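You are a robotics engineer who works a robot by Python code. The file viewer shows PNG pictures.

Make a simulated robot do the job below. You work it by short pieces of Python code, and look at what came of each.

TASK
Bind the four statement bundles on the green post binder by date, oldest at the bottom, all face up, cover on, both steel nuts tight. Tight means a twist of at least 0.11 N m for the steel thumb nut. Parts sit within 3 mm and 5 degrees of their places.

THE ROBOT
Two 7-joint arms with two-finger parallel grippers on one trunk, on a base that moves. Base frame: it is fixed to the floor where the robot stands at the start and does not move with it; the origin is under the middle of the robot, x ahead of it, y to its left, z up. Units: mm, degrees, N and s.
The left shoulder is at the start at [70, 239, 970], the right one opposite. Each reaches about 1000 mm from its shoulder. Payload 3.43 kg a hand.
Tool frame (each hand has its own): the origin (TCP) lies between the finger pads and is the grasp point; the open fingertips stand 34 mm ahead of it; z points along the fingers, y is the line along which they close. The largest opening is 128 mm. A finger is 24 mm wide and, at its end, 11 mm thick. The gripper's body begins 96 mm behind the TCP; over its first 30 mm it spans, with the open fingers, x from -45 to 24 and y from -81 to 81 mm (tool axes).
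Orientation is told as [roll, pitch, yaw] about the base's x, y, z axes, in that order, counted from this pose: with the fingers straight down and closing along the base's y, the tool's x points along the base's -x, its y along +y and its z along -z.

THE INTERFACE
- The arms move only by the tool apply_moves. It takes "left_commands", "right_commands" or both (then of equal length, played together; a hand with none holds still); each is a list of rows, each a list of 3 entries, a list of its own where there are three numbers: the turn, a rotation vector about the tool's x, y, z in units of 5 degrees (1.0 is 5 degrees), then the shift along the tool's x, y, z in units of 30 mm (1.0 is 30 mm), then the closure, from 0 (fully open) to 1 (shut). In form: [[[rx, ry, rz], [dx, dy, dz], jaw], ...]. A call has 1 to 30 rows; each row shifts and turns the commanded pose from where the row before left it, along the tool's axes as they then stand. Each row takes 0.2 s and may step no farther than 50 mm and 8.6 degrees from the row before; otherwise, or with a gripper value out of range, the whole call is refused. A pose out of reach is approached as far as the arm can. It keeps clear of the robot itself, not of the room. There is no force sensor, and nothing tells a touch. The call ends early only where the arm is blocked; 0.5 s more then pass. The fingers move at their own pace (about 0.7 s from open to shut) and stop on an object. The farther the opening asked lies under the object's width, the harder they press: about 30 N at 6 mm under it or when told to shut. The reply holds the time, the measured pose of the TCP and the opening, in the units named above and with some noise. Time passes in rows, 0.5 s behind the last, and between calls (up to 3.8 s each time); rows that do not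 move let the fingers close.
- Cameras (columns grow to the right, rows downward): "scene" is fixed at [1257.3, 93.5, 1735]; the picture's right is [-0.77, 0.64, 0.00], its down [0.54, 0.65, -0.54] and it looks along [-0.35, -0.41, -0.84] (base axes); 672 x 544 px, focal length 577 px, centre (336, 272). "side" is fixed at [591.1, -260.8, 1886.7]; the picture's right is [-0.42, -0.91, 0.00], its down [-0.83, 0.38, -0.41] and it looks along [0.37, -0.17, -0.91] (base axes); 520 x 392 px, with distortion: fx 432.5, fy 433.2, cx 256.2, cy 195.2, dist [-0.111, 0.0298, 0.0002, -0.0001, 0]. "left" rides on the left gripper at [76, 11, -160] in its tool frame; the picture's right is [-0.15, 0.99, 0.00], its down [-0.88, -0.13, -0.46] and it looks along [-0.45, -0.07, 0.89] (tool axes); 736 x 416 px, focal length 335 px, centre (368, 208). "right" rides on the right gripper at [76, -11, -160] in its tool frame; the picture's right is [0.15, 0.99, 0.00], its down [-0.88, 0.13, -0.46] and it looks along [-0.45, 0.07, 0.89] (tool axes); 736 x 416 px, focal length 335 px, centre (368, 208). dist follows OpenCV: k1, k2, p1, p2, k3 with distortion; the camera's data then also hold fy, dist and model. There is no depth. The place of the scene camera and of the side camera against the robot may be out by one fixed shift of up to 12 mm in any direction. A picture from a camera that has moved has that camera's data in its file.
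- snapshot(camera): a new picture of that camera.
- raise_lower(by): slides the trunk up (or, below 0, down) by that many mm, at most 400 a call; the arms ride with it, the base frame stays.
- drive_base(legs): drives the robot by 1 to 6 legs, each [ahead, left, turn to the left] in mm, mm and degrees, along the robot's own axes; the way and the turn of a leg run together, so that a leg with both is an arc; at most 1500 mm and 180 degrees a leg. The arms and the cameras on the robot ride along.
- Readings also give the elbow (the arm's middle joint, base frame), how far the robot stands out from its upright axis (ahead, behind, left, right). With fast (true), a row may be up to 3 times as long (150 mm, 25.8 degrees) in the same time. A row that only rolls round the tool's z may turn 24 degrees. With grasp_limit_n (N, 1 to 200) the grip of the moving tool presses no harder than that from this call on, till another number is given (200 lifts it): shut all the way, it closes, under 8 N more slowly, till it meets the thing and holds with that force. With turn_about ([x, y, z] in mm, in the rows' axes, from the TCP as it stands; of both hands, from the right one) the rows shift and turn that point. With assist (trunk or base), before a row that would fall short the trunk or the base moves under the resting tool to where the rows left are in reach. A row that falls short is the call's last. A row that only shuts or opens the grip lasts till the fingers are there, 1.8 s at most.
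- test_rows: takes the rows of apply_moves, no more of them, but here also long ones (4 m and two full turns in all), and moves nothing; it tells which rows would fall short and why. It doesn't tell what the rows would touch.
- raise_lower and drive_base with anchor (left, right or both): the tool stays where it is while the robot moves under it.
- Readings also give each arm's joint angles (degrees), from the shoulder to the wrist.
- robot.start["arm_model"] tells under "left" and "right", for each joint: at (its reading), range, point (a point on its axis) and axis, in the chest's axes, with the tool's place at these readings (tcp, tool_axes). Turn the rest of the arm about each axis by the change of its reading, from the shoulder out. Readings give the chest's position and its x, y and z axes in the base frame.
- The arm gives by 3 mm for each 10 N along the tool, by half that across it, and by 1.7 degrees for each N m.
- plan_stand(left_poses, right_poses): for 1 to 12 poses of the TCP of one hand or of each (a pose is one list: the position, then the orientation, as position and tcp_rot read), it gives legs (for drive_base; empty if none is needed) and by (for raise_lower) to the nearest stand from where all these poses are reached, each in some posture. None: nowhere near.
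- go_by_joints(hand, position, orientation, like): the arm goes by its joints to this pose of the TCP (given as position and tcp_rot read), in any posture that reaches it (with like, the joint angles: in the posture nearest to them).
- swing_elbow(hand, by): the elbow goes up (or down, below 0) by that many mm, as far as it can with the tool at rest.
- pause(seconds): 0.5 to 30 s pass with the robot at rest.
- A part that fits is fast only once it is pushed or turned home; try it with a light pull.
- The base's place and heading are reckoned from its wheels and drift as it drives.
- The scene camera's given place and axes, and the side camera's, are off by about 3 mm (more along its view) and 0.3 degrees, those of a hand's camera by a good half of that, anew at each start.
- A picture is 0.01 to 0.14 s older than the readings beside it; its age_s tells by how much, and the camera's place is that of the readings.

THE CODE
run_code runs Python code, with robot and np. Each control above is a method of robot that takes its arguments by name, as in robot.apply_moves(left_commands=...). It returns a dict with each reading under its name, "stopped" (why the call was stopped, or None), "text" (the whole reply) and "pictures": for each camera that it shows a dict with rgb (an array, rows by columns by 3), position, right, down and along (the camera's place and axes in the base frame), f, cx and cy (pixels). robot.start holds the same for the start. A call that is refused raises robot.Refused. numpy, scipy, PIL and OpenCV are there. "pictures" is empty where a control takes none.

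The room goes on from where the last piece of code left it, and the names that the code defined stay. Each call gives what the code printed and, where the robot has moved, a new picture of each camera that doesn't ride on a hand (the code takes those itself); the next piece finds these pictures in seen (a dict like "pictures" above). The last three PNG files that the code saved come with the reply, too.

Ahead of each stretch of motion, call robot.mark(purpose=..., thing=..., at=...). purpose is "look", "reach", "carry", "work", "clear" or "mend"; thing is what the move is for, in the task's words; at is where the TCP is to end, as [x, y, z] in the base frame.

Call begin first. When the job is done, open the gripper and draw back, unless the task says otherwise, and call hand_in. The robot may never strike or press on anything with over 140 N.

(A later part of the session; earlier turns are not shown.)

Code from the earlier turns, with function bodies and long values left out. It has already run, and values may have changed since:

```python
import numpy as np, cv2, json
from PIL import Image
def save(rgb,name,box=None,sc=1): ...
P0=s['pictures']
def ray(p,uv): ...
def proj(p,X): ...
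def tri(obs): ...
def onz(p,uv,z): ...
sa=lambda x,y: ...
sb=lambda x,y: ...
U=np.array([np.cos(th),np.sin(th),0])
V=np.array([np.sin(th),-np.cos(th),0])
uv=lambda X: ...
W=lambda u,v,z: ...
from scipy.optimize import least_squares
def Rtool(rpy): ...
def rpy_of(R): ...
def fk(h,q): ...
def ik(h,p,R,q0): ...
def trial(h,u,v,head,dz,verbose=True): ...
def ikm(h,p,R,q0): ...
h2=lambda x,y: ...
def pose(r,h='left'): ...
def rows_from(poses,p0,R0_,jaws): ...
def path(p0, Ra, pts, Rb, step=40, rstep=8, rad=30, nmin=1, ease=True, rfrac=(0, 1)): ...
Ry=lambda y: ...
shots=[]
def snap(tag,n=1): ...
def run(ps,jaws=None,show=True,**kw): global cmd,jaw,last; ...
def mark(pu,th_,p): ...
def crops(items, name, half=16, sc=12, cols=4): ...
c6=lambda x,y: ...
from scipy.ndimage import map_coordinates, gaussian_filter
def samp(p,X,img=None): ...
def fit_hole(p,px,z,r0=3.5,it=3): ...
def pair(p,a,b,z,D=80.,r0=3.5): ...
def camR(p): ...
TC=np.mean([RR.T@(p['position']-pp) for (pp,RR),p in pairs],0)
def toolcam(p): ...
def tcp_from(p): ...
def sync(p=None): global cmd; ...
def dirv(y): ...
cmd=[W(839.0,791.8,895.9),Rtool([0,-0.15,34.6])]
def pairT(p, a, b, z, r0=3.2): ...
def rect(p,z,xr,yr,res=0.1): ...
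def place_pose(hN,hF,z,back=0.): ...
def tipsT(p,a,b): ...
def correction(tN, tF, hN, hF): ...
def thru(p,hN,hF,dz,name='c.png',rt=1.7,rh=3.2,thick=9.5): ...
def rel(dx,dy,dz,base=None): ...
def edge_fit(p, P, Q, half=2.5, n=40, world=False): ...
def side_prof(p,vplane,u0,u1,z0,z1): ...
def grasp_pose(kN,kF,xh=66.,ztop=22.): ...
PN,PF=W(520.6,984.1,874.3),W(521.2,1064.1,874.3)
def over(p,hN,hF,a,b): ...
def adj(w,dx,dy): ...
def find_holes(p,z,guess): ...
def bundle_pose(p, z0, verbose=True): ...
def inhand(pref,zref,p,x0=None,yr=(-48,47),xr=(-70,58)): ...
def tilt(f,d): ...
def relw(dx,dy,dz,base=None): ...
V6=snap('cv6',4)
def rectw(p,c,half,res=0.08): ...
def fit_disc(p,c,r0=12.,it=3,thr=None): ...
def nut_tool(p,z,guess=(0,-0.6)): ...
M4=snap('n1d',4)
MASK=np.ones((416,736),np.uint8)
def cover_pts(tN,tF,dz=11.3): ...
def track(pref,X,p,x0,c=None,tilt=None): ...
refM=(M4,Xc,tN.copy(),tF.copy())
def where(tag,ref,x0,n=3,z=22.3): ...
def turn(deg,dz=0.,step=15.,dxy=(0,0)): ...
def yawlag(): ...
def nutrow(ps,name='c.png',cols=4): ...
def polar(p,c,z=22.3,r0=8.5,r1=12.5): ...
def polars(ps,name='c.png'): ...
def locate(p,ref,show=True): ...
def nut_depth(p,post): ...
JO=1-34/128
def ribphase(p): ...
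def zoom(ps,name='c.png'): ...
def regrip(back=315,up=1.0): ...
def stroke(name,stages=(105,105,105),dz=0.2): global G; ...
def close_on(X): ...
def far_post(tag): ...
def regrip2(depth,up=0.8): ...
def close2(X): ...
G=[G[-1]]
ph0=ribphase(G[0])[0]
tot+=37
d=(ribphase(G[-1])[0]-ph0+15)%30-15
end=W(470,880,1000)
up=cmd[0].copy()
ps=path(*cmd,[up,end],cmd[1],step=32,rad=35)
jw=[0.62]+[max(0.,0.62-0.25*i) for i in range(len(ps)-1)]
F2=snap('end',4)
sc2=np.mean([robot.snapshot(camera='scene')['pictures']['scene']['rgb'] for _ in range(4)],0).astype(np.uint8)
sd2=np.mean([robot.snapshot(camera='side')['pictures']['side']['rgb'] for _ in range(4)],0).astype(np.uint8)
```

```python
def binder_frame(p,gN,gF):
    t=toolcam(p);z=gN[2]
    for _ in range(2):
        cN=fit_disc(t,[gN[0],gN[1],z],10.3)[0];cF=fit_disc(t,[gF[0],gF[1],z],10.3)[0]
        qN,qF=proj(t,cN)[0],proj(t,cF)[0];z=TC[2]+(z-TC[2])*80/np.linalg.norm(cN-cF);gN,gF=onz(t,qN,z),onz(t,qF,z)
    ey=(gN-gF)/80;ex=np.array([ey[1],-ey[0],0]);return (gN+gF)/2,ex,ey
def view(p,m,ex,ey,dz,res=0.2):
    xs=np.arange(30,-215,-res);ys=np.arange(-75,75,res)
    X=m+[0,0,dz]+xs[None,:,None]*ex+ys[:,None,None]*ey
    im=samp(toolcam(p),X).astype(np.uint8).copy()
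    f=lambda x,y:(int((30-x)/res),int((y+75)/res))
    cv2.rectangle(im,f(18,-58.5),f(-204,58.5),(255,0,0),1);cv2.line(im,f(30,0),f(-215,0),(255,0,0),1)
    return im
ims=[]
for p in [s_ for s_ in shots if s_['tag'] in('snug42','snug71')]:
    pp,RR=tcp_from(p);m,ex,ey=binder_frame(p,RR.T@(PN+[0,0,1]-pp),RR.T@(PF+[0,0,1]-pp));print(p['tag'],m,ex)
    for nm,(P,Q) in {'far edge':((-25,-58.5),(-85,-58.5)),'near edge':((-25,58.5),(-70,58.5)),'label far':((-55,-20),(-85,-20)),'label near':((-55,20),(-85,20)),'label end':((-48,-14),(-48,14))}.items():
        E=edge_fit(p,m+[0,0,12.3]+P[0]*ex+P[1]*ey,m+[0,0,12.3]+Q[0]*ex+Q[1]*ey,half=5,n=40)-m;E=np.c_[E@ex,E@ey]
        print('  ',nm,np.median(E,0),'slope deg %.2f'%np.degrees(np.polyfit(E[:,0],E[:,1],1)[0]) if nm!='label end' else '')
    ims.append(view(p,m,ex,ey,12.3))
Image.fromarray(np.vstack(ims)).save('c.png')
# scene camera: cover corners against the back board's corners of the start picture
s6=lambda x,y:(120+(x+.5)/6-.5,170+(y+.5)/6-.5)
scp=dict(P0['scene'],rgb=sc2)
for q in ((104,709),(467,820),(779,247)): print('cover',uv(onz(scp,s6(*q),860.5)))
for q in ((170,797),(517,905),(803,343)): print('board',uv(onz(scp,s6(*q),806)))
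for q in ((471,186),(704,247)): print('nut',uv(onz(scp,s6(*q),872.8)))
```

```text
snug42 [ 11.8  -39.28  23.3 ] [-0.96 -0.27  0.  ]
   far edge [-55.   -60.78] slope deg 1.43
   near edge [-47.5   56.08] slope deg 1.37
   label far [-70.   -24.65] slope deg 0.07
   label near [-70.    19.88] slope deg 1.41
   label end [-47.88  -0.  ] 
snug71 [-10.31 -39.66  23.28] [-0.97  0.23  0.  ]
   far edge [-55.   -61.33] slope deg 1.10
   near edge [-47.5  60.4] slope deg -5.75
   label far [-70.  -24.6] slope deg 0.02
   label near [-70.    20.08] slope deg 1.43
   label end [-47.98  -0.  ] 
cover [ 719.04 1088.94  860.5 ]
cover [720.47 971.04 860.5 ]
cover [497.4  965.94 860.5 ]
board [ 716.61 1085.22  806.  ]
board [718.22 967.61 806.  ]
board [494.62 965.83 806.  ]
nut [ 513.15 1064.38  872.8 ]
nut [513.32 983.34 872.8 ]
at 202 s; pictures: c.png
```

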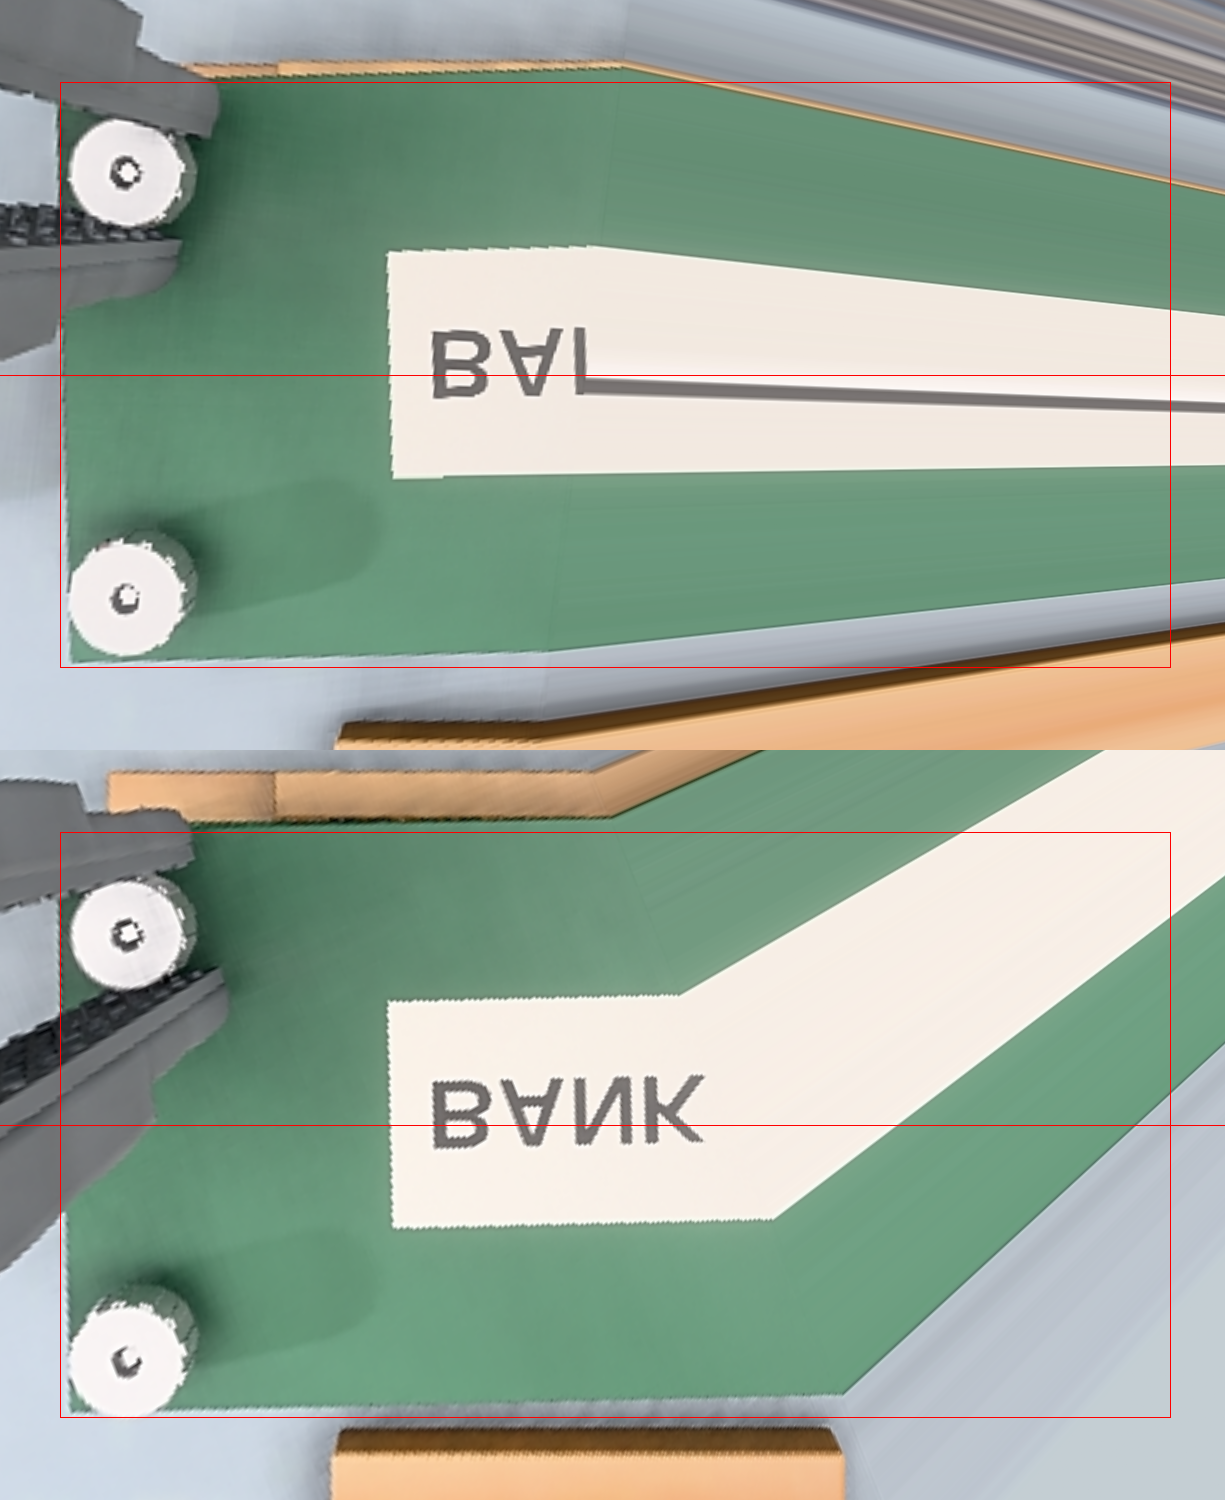

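```python
byt={}
for s_ in shots: byt[s_['tag']]=s_
def white_tip(p,X):
    t=toolcam(p);X=np.array(X,float)
    for _ in range(2):
        im=rect(p,X[2],(X[0]-4,X[0]+4),(X[1]-4,X[1]+4),0.1).astype(float).min(2)
        k=np.zeros((49,49));cv2.circle(k,(24,24),24,-0.6,-1);cv2.circle(k,(24,24),17,1,-1)
        sc_=cv2.filter2D(im,-1,k,borderType=cv2.BORDER_REPLICATE);i,j=np.unravel_index(gaussian_filter(sc_,2).argmax(),sc_.shape)
        X=np.array([X[0]+4-i*.1,X[1]-4+j*.1,X[2]])
    return X
def cover_offset(p,m,ex,ey,dz,segs):
    out=[]
    for nm,(P,Q) in segs.items():
        A,B=m+[0,0,dz]+P[0]*ex+P[1]*ey,m+[0,0,dz]+Q[0]*ex+Q[1]*ey
        E=edge_fit(p,A,B,half=5,n=50);q=proj(toolcam(p),E).round().astype(int)
        ok=np.array([0<=a<736 and 0<=b<416 and MASK[b,a]>0 for a,b in q])
        if ok.sum()<12: continue
        E=E[ok]-m;E=np.c_[E@ex,E@ey];f=least_squares(lambda c:c[0]*(E[:,0]+93)+c[1]-E[:,1],[0,np.median(E[:,1])],loss='cauchy',f_scale=.15).x
        out.append('%s: %.2f deg, y(-93) %.2f (n %d)'%(nm,np.degrees(f[0]),f[1],ok.sum()))
    return out
segs={'lab far':((-52,-23.5),(-132,-23.5)),'lab near':((-52,21.5),(-132,21.5)),'far':((-15,-59.5),(-190,-59.5)),'near':((-25,57.5),(-190,57.5))}
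def frame(N,F):
    ey=(N-F)*[1,1,0];ey/=np.linalg.norm(ey);return (N+F)/2,np.array([ey[1],-ey[0],0]),ey
N,F=tipsT(V6,(431.7,47.8),(265.5,74.8));print('V6',cover_offset(V6,*frame(N,F),11.3,segs))
print('M4',cover_offset(M4,*frame(refM[2],refM[3]),11.3,segs))
for tag,dep in (('n1h',3.6),('t322',2.9),('s2_315',2.2),('s3_315',1.5),('s4_315',.8),('s5',.8),('s5_210',.5),('snug18',.5),('snug34',.5)):
    p=byt[tag];t=toolcam(p);pp,RR=tcp_from(p);z=pp[2]-875.3
    F=RR.T@(PF+W(0.8,0,0)-pp);F[2]=z;F=white_tip(p,F);N=fit_disc(t,[0.3,-0.7,z-dep],10.3)[0];qN,qF=proj(t,N)[0],proj(t,F)[0]
    for _ in range(3):
        N=onz(t,qN,z-dep)+[0,0,dep];F=onz(t,qF,z);z=TC[2]+(z-TC[2])*80/np.linalg.norm(N-F)
    print(tag,'z %.1f'%z,cover_offset(p,*frame(N,F),11.3,segs))
```

```text
V6 ['far: 0.25 deg, y(-93) -58.74 (n 27)', 'near: 0.37 deg, y(-93) 58.07 (n 37)']
M4 ['lab far: 1.00 deg, y(-93) -25.33 (n 50)', 'far: 0.89 deg, y(-93) -60.66 (n 50)']
n1h z 26.2 ['lab far: 0.80 deg, y(-93) -25.40 (n 50)', 'far: 0.83 deg, y(-93) -61.03 (n 44)']
t322 z 24.4 ['lab far: 1.06 deg, y(-93) -25.53 (n 50)', 'lab near: 1.17 deg, y(-93) 19.56 (n 50)', 'far: 1.08 deg, y(-93) -61.19 (n 50)', 'near: 1.20 deg, y(-93) 54.91 (n 36)']
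s2_315 z 25.7 ['lab far: 1.23 deg, y(-93) -25.91 (n 50)', 'lab near: 1.33 deg, y(-93) 19.41 (n 50)', 'far: 1.25 deg, y(-93) -61.73 (n 50)', 'near: 1.25 deg, y(-93) 54.80 (n 37)']
s3_315 z 25.8 ['lab far: 1.10 deg, y(-93) -25.39 (n 50)', 'lab near: 1.11 deg, y(-93) 19.74 (n 50)', 'far: 1.09 deg, y(-93) -61.05 (n 50)', 'near: 1.19 deg, y(-93) 55.10 (n 37)']
s4_315 z 26.1 ['lab far: 0.99 deg, y(-93) -25.45 (n 50)', 'lab near: 1.03 deg, y(-93) 19.79 (n 50)', 'far: 1.13 deg, y(-93) -61.23 (n 50)', 'near: 1.10 deg, y(-93) 55.24 (n 37)']
s5 z 25.6 ['lab far: 0.95 deg, y(-93) -25.54 (n 50)', 'far: 0.92 deg, y(-93) -61.02 (n 40)']
s5_210 z 25.5 ['lab far: 1.92 deg, y(-93) -26.67 (n 18)', 'lab near: 1.81 deg, y(-93) 18.69 (n 23)', 'far: 1.81 deg, y(-93) -62.14 (n 17)', 'near: 1.76 deg, y(-93) 54.50 (n 22)']
snug18 z 25.4 ['lab near: 1.53 deg, y(-93) 18.82 (n 26)', 'near: 1.82 deg, y(-93) 54.37 (n 25)']
snug34 z 25.3 ['lab near: 1.84 deg, y(-93) 18.78 (n 35)', 'near: 1.75 deg, y(-93) 54.37 (n 35)']
at 202 s; pictures: none, as the robot has not moved
```

```python
cmd[0]=cmd[0]+np.array([0,0,2.0])
hv=W(688,1029,915)
mark('mend','green cover BANK 2026',W(688,1020,889))
ps=path(*cmd,[hv+[0,0,30]-25*U-18*V,hv],Ry(-147.3),step=36,rad=25,rfrac=(0,.9))
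print(robot.test_rows(left_commands=rows_from(ps,*cmd,[0]*99))['text'])
run(ps,[0.]*len(ps))
E1=snap('sq1',4);save(E1['rgb'],'l1.png',None,2)
save(E1['rgb'],'c.png',(240,50,500,170),5)
```

```text
every row is in reach
t 204.9 at [ 688.19 1032.27  916.6 ] rot [0.1, 0.1, -147.4] err [0.19 3.27 1.6 ] w 128.2 q [109.1, 31.9, -101.1, 47.6, 102.4, -100.0, -76.1] stop None
at 205 s; pictures: scene, side, l1.png, c.png
```

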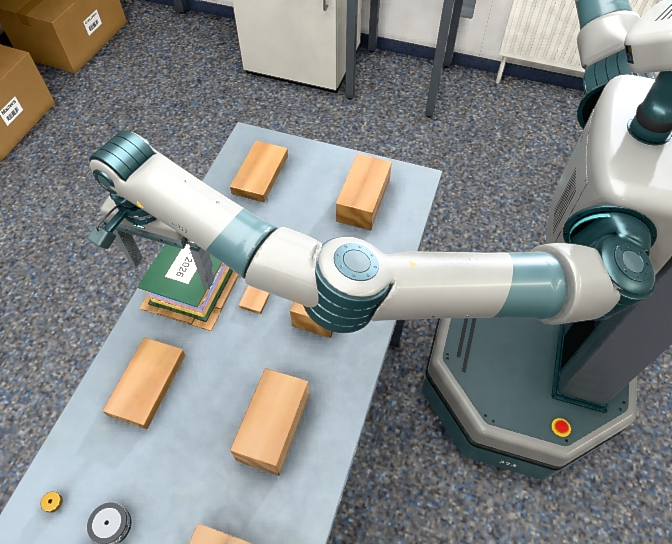

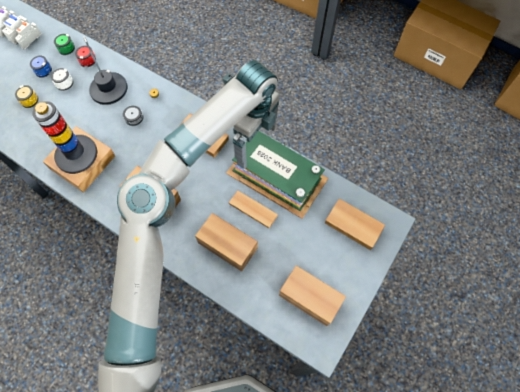

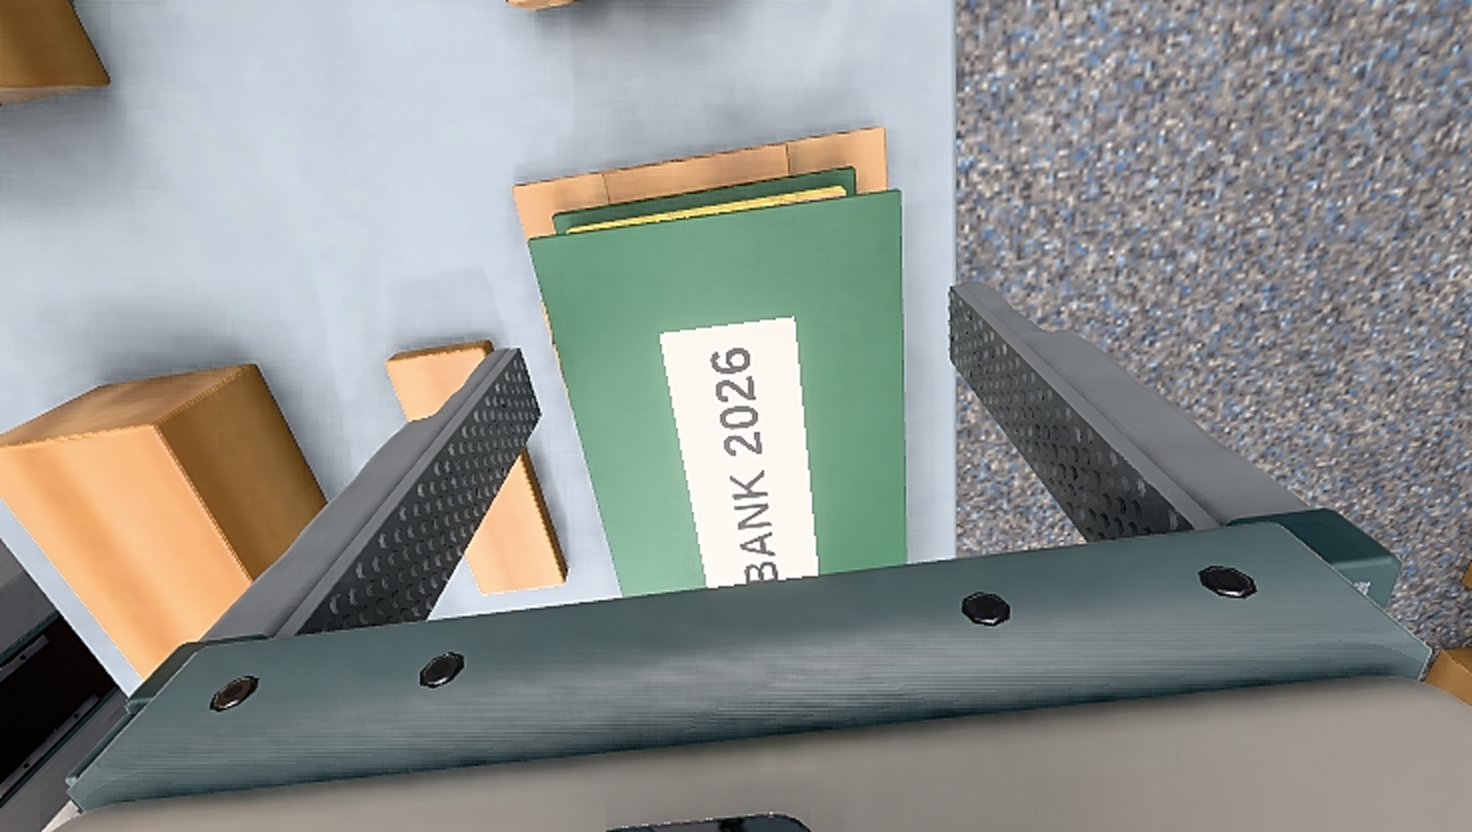

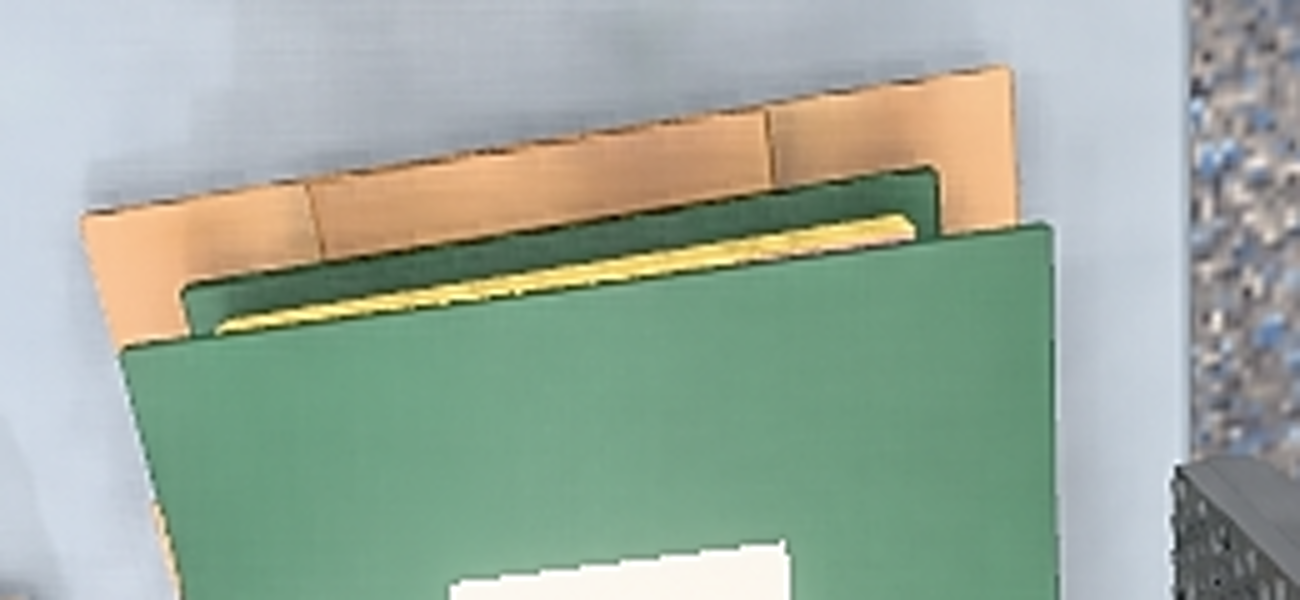

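```python
def square(p,z,yg=0.,xe=37.):
    t=toolcam(p);fs=[]
    for _ in range(2):
        fs=[]
        for y in (58.5,-58.5):
            E=np.vstack([edge_fit(p,[xe-4,y+yg,z],[18,y+yg,z],half=6,n=14),edge_fit(p,[-22,y+yg,z],[-85,y+yg,z],half=6,n=40)])
            fs.append(least_squares(lambda c:c[0]*E[:,0]+c[1]-E[:,1],[0,np.median(E[:,1])],loss='cauchy',f_scale=.15).x)
        w=fs[0][1]-fs[1][1];z2=TC[2]+(z-TC[2])*117/w;yg=(fs[0][1]+fs[1][1])/2
        if _==0: z=z2
    sl=(fs[0][0]+fs[1][0])/2
    print('cover z %.1f w %.2f centre y(0) %.2f slope %.2f %.2f'%(z,w,yg,np.degrees(fs[0][0]),np.degrees(fs[1][0])))
    return z,yg,sl
zc,yc,sl=square(E1,53,-1)
c5=lambda x,y:(240+(x+.5)/5-.5,50+(y+.5)/5-.5)
t=toolcam(E1)
print('cover corners',onz(t,c5(121,349),zc),onz(t,c5(1051,224),zc))
for dz in (50,52): print('board corners',onz(t,c5(184,294),zc+dz),onz(t,c5(938,174),zc+dz))
print('yellow bottom corners',onz(t,c5(222,321),zc+50.3),onz(t,c5(905,215),zc+50.3))
print(rpy_of(tcp_from(E1)[1]),uv(tcp_from(E1)[0]))
```

```text
cover z 52.8 w 117.00 centre y(0) -3.66 slope 1.19 1.20
cover corners [ 39.43 -60.67  52.78] [37.31 55.38 52.78]
board corners [ 37.54 -65.55 102.78] [ 37.89  49.59 102.78]
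board corners [ 37.25 -66.13 104.78] [ 37.6   49.88 104.78]
yellow bottom corners [ 32.69 -60.94 103.08] [ 32.76  44.35 103.08]
[   0.08    0.04 -147.43] [ 688.97 1031.39  916.24]
at 205 s; pictures: none, as the robot has not moved
```

```python
def state(p,z,yg):
    zc,yc,sl=square(p,z,yg);t=toolcam(p);zb=zc+50.5;out=[]
    # back board: side edges in the strip that shows past the cover's end
    return zc,yc,sl
run([rel(0,-2.5,5),rel(0,-4.3,14),rel(0,-4.5,22),rel(0,-4.5,26.5)])
E2=snap('sq2',4);z2,y2,s2=square(E2,26.5,0.8)
gap=63.4-(y2+58.75);print('gap',gap)
run([rel(0,-gap*.6,0),rel(0,-gap-.7,0),rel(0,-gap-1.7,0),rel(0,-gap-2.7,0)])
E3=snap('sq3',4);z3,y3,s3=square(E3,z2,4.5)
save(np.vstack([E2['rgb'][40:220,200:540],E3['rgb'][40:220,200:540]]),'c.png',None,4)
```

```text
t 206.3 at [ 688.41 1025.19  890.  ] rot [0.1, 0.0, -147.4] err [0.44 0.69 1.5 ] w 128.2 q [108.2, 34.2, -102.7, 52.8, 103.2, -96.9, -73.5] stop None
cover z 25.5 w 116.99 centre y(0) 2.37 slope 1.19 1.26
gap 2.2794574883260807
t 207.5 at [ 687.91 1020.74  889.1 ] rot [0.3, 0.1, -147.6] err [-0.02  1.21  0.6 ] w 128.2 q [108.4, 35.3, -102.5, 55.1, 103.0, -96.6, -72.5] stop None
cover z 25.8 w 117.01 centre y(0) 4.60 slope 0.72 0.79
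at 208 s; pictures: scene, side, c.png
```

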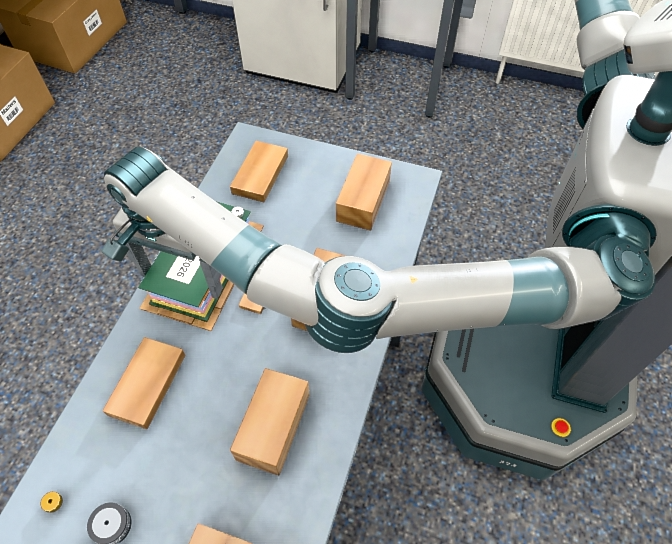

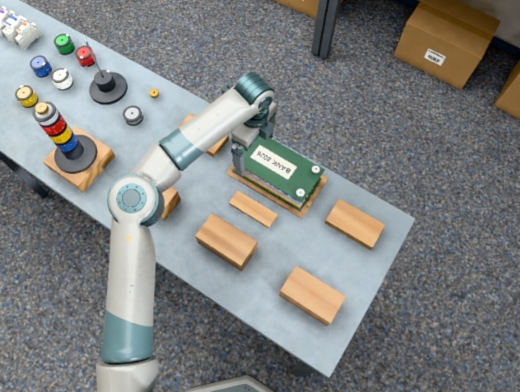

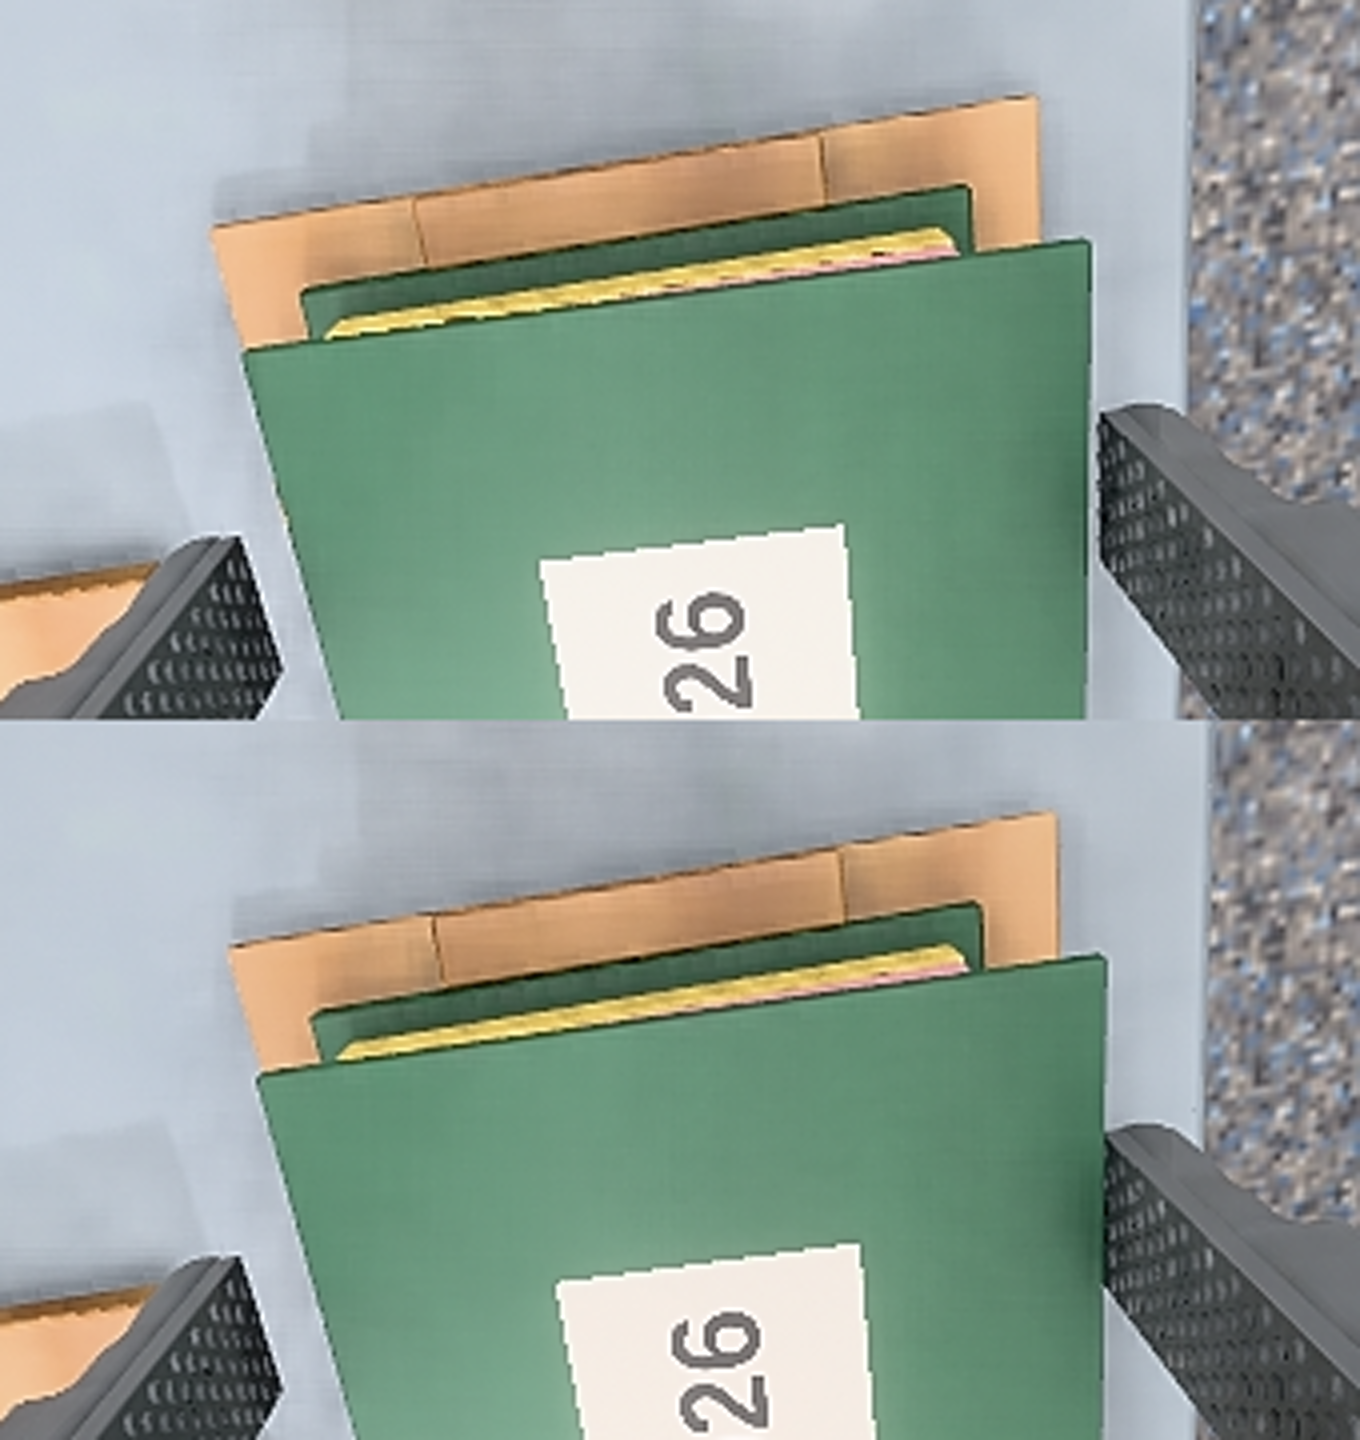

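```python
def board(p,zc,yc,sl):
    t=toolcam(p);zb=zc+50.5
    # end edge of the cover, to know where the board's strip lies
    Ee=edge_fit(p,[38.3,yc-45,zc],[38.3,yc+45,zc],half=4,n=40);xe=np.median(Ee[:,0])
    ys=[]
    for y in (57.5,-57.5):
        im_x=(xe-1.5,xe-6.5);ss=np.arange(-9,9,0.05);xs=np.linspace(*im_x,8)
        X=np.stack(np.broadcast_arrays(xs[:,None],yc-3+y+ss[None,:],zb+0*ss[None,:]),-1)
        col=samp(t,X).mean(0);g=gaussian_filter(col[:,0],3)*1.0
        if y<0: g=g[::-1];ss=ss[::-1]
        hi=np.median(g[-50:]);k=np.where(g<hi*.62)[0][-1];ys.append(yc-3+y+ss[k])
    yb=np.mean(ys);ycv=yc+sl*(xe-4)
    print('   board edges %.2f %.2f w %.1f centre %.2f | cover centre there %.2f | end offset %.2f'%(ys[0],ys[1],ys[0]-ys[1],yb,ycv,ycv-yb),'end x %.2f'%xe)
    return ycv-yb
board(E1,zc,yc,sl);board(E2,z2,y2,s2);board(E3,z3,y3,s3)
c4_=lambda x,y:(200+(x+.5)/4-.5,40+(y+.5)/4-.5)
for p,z,A,B in ((E2,z2,(303,295),(969,189)),(E3,z3,(314,298),(981,187))):
    print(onz(toolcam(p),c4_(*A),z+50.5),onz(toolcam(p),c4_(*B),z+50.5))
for p,z,A,B in ((E2,z2,(212,230),(1038,96)),(E3,z3,(231,227),(1058,93))):
    print('cradle',onz(toolcam(p),c4_(*A),z+60),onz(toolcam(p),c4_(*B),z+60))
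```

```text
board edges 49.74 -66.21 w 116.0 centre -8.23 | cover centre there -2.91 | end offset 5.32 end x 39.73
   board edges 55.62 -60.13 w 115.8 centre -2.25 | cover centre there 3.13 | end offset 5.38 end x 39.40
   board edges 57.55 -58.45 w 116.0 centre -0.45 | cover centre there 5.06 | end offset 5.51 end x 39.20
[ 38.27 -59.39  76.05] [38.73 55.21 76.05]
[ 37.46 -57.72  76.28] [38.71 57.25 76.28]
cradle [ 50.01 -74.99  85.55] [50.44 69.22 85.55]
cradle [ 49.98 -71.61  85.78] [50.39 72.62 85.78]
at 208 s; pictures: none, as the robot has not moved
```

```python
run([rel(0,-0.8,0),rel(0,-1.6,0)])
E4=snap('sq4',4);z4,y4,s4=square(E4,z3,4.6);board(E4,z4,y4,s4)
save(np.vstack([E3['rgb'][40:220,200:540],E4['rgb'][40:220,200:540]]),'c.png',None,4)
```

```text
t 208.2 at [ 688.55 1020.66  888.9 ] rot [0.4, 0.1, -147.6] err [0.63 2.74 0.4 ] w 128.2 q [108.5, 35.6, -102.5, 55.7, 102.9, -96.5, -72.2] stop None
cover z 25.4 w 116.99 centre y(0) 4.77 slope 0.50 0.63
   board edges 57.47 -58.38 w 115.9 centre -0.46 | cover centre there 5.11 | end offset 5.57 end x 39.03
at 208 s; pictures: scene, side, c.png
```

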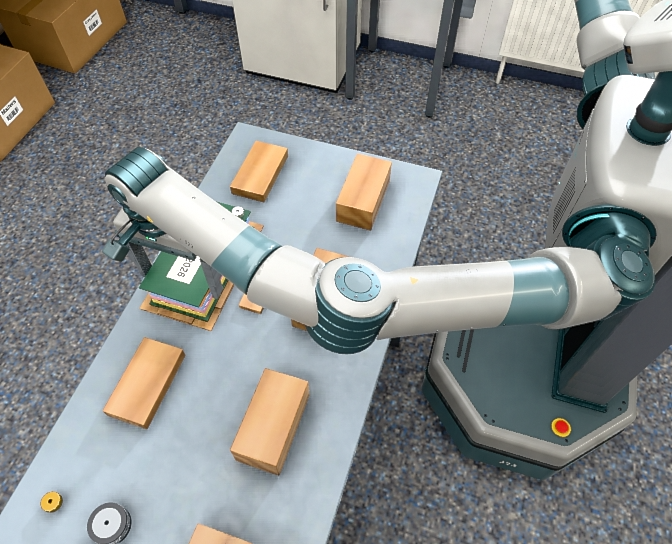

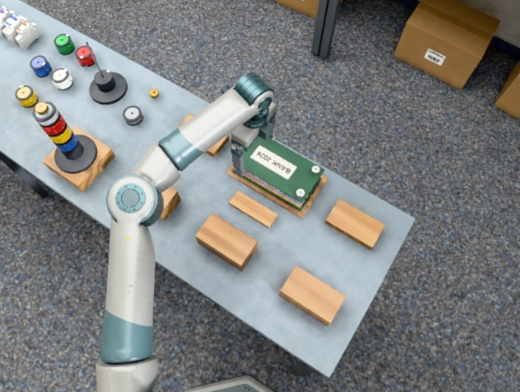

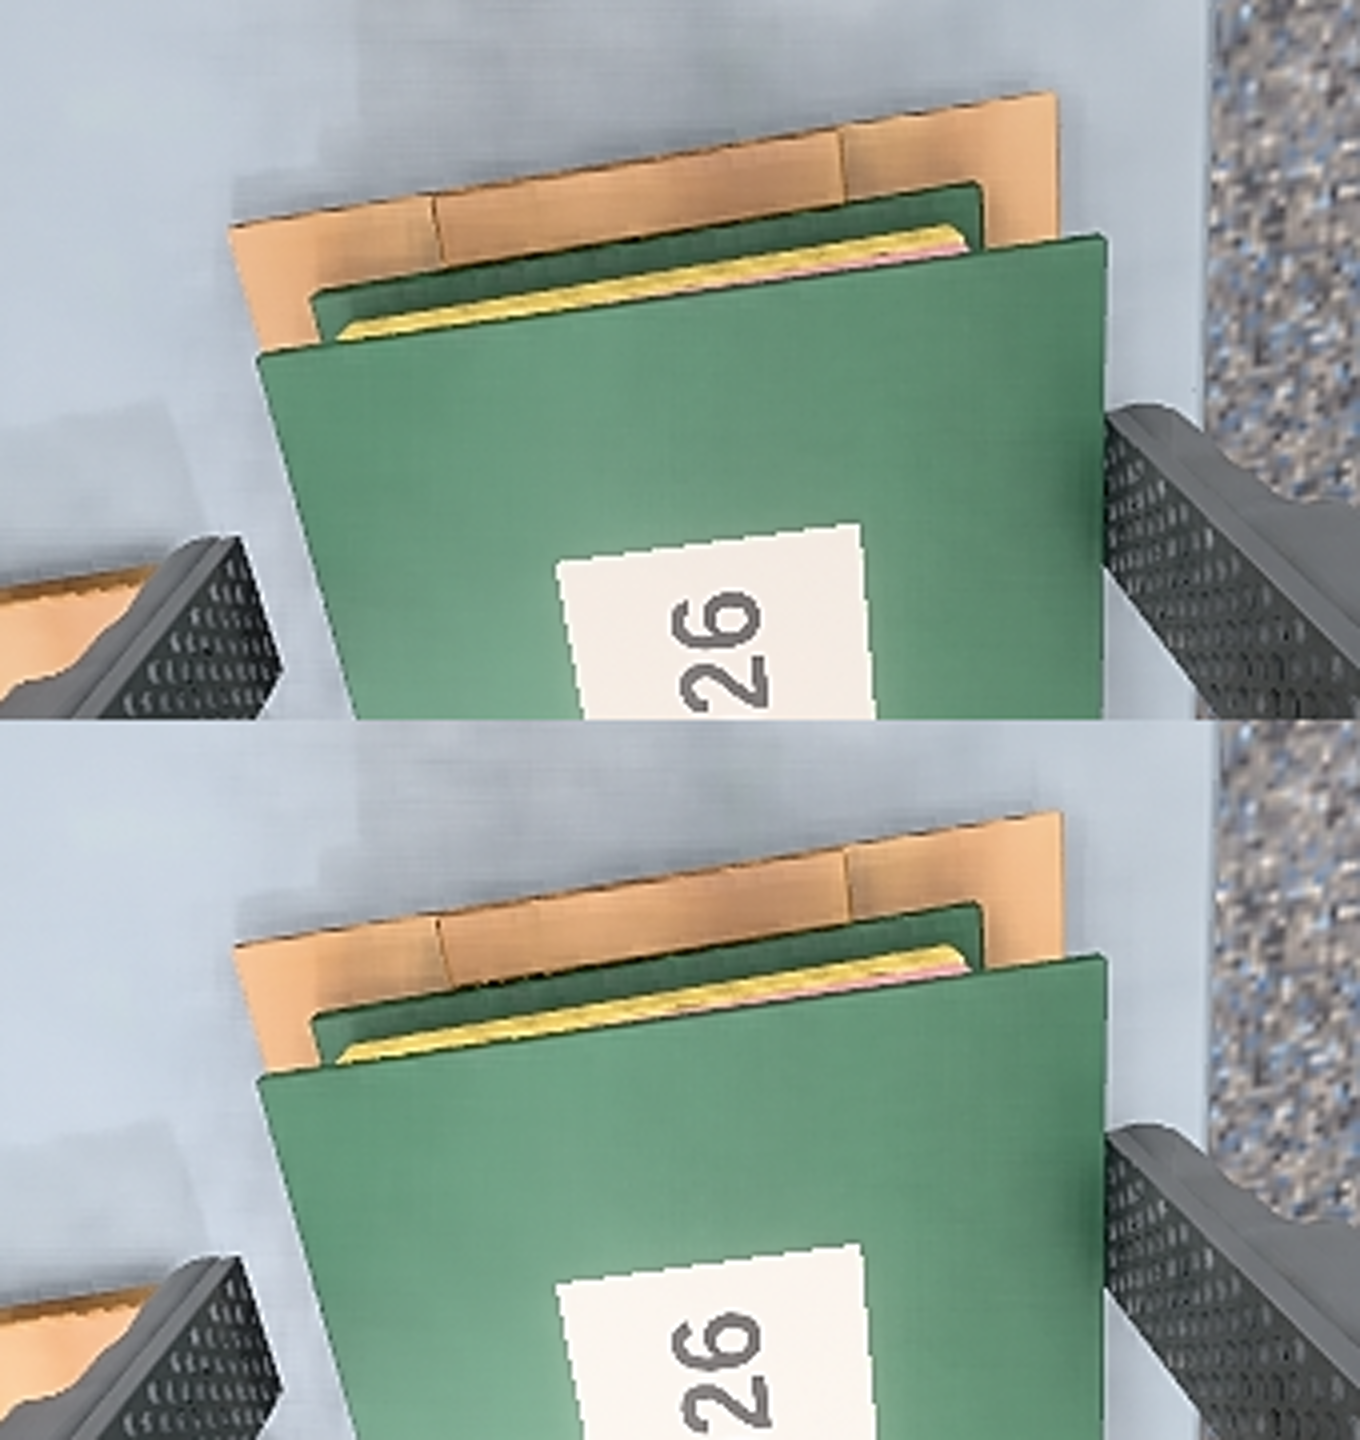

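```python
run([rel(0,3.5,0),rel(0,6.5,0)])
E5=snap('sq5',4);z5,y5,s5_=square(E5,z4,0);board(E5,z5,y5,s5_)
for tag,dep in (('t210',3.1),('s2_210',2.4),('s3_210',1.7),('s4_210',1.0),('s5_210',.5)):
    p=byt[tag];t=toolcam(p);pp,RR=tcp_from(p);z=pp[2]-875.3
    F=RR.T@(PF+W(0.8,0,0)-pp);F[2]=z;F=white_tip(p,F);N=fit_disc(t,[0.3,-0.7,z-dep],10.3)[0];qN,qF=proj(t,N)[0],proj(t,F)[0]
    for _ in range(3):
        N=onz(t,qN,z-dep)+[0,0,dep];F=onz(t,qF,z);z=TC[2]+(z-TC[2])*80/np.linalg.norm(N-F)
    print(tag,'z %.1f'%z,cover_offset(p,*frame(N,F),11.3,segs))
for tag in ('b4_210','snug28','snug42','snug56','snug71'):
    p=byt[tag];pp,RR=tcp_from(p);m,ex,ey=binder_frame(p,RR.T@(PN+[0,0,1]-pp),RR.T@(PF+[0,0,1]-pp));print(tag,cover_offset(p,m,ex,ey,12.2,segs))
```

```text
t 209.2 at [ 687.61 1024.21  888.8 ] rot [0.0, -0.1, -147.5] err [-0.36 -0.21  0.3 ] w 128.2 q [108.1, 34.4, -102.3, 53.2, 103.0, -97.1, -73.3] stop None
cover z 25.6 w 117.00 centre y(0) 1.61 slope 0.59 0.72
   board edges 54.71 -61.14 w 115.9 centre -3.22 | cover centre there 2.01 | end offset 5.23 end x 39.00
t210 z 24.7 ['lab far: 1.96 deg, y(-93) -26.79 (n 20)', 'lab near: 1.80 deg, y(-93) 18.60 (n 23)', 'far: 1.70 deg, y(-93) -62.20 (n 19)', 'near: 1.65 deg, y(-93) 54.47 (n 21)']
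s2_210 z 25.4 ['lab far: 1.29 deg, y(-93) -26.50 (n 17)', 'lab near: 1.76 deg, y(-93) 18.62 (n 22)', 'far: 1.67 deg, y(-93) -62.12 (n 17)', 'near: 1.63 deg, y(-93) 54.49 (n 21)']
s3_210 z 26.6 ['lab far: 1.67 deg, y(-93) -26.74 (n 18)', 'lab near: 1.67 deg, y(-93) 18.66 (n 23)', 'far: 1.73 deg, y(-93) -62.31 (n 17)', 'near: 1.62 deg, y(-93) 54.57 (n 21)']
s4_210 z 26.8 ['lab far: 1.60 deg, y(-93) -26.69 (n 18)', 'lab near: 1.57 deg, y(-93) 18.75 (n 23)', 'far: 1.56 deg, y(-93) -62.10 (n 17)', 'near: 1.62 deg, y(-93) 54.65 (n 22)']
s5_210 z 25.5 ['lab far: 1.92 deg, y(-93) -26.67 (n 18)', 'lab near: 1.81 deg, y(-93) 18.69 (n 23)', 'far: 1.81 deg, y(-93) -62.14 (n 17)', 'near: 1.76 deg, y(-93) 54.50 (n 22)']
b4_210 ['lab far: 1.23 deg, y(-93) -25.69 (n 24)', 'lab near: 1.25 deg, y(-93) 19.66 (n 25)', 'far: 1.27 deg, y(-93) -61.45 (n 20)', 'near: 1.30 deg, y(-93) 55.16 (n 20)']
snug28 ['lab far: 1.47 deg, y(-93) -26.04 (n 24)', 'lab near: 1.69 deg, y(-93) 19.24 (n 14)', 'far: 1.51 deg, y(-93) -61.73 (n 24)']
snug42 ['lab far: 1.45 deg, y(-93) -25.98 (n 23)', 'lab near: 1.28 deg, y(-93) 19.38 (n 20)', 'far: 1.42 deg, y(-93) -61.68 (n 20)', 'near: 1.38 deg, y(-93) 54.90 (n 17)']
snug56 ['lab far: 1.29 deg, y(-93) -25.75 (n 25)', 'lab near: 1.11 deg, y(-93) 19.69 (n 29)', 'far: 1.36 deg, y(-93) -61.67 (n 21)', 'near: 1.06 deg, y(-93) 55.14 (n 23)']
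snug71 ['lab far: 1.38 deg, y(-93) -25.86 (n 33)', 'lab near: 1.39 deg, y(-93) 19.44 (n 44)', 'far: 0.25 deg, y(-93) -61.05 (n 22)', 'near: 0.15 deg, y(-93) 60.27 (n 34)']
at 209 s; pictures: scene, side
```

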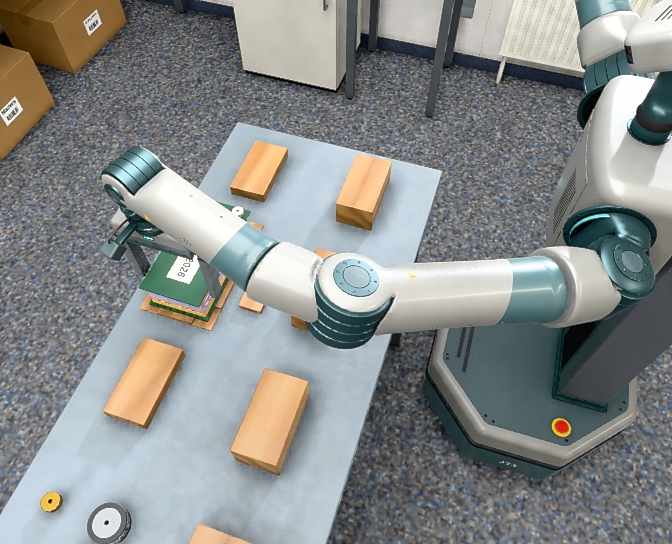

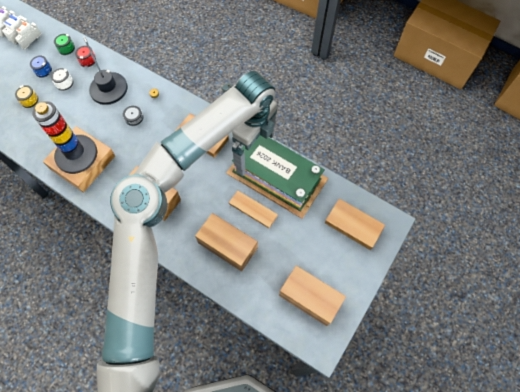

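```python
p=snap('now',4)
save(p['rgb'],'a.png',sc=2)
s=robot.snapshot(camera='scene')['pictures']['scene'];save(s['rgb'],'b.png',sc=2)
s2=robot.snapshot(camera='side')['pictures']['side'];save(s2['rgb'],'c.png',sc=2)
print(JO,PN,PF,uv(cmd[0]))
print([ (i,q['tag']) for i,q in enumerate(shots)][-70:])
```

```text
0.734375 [ 965.9  -553.64  874.3 ] [1009.15 -620.94  874.3 ] [ 687.97 1024.42  888.5 ]
[(40, 'n1b'), (41, 'n1c'), (42, 'n1d'), (43, 'n1e'), (44, 'n1f'), (45, 'n1g0'), (46, 'n1g1'), (47, 'n1g2'), (48, 'n1h'), (49, 't105'), (50, 't210'), (51, 't322'), (52, 't332'), (53, 'open1'), (54, 'back1'), (55, 'grip2'), (56, 's2_105'), (57, 's2_210'), (58, 's2_315'), (59, 'back'), (60, 'grip3'), (61, 's3_105'), (62, 's3_210'), (63, 's3_315'), (64, 'back'), (65, 'grip4'), (66, 's4_105'), (67, 's4_210'), (68, 's4_315'), (69, 'back'), (70, 's5'), (71, 's5_105'), (72, 's5_210'), (73, 'snug18'), (74, 'snug34'), (75, 'n2a'), (76, 'n2b'), (77, 'n2c'), (78, 'n2d'), (79, 'n2e'), (80, 'n2f'), (81, 'n2g'), (82, 'b1_315'), (83, 'back'), (84, 'b2'), (85, 'b2_315'), (86, 'back'), (87, 'b3'), (88, 'b3_315'), (89, 'back'), (90, 'b4'), (91, 'b4_210'), (92, 'b4_315'), (93, 'back'), (94, 'b5'), (95, 'b5_160'), (96, 'snug28'), (97, 'snug42'), (98, 'snug56'), (99, 'snug64'), (100, 'snug71'), (101, 'snug108'), (102, 'rel2'), (103, 'end'), (104, 'sq1'), (105, 'sq2'), (106, 'sq3'), (107, 'sq4'), (108, 'sq5'), (109, 'now')]
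at 209 s; pictures: a.png, b.png, c.png
```

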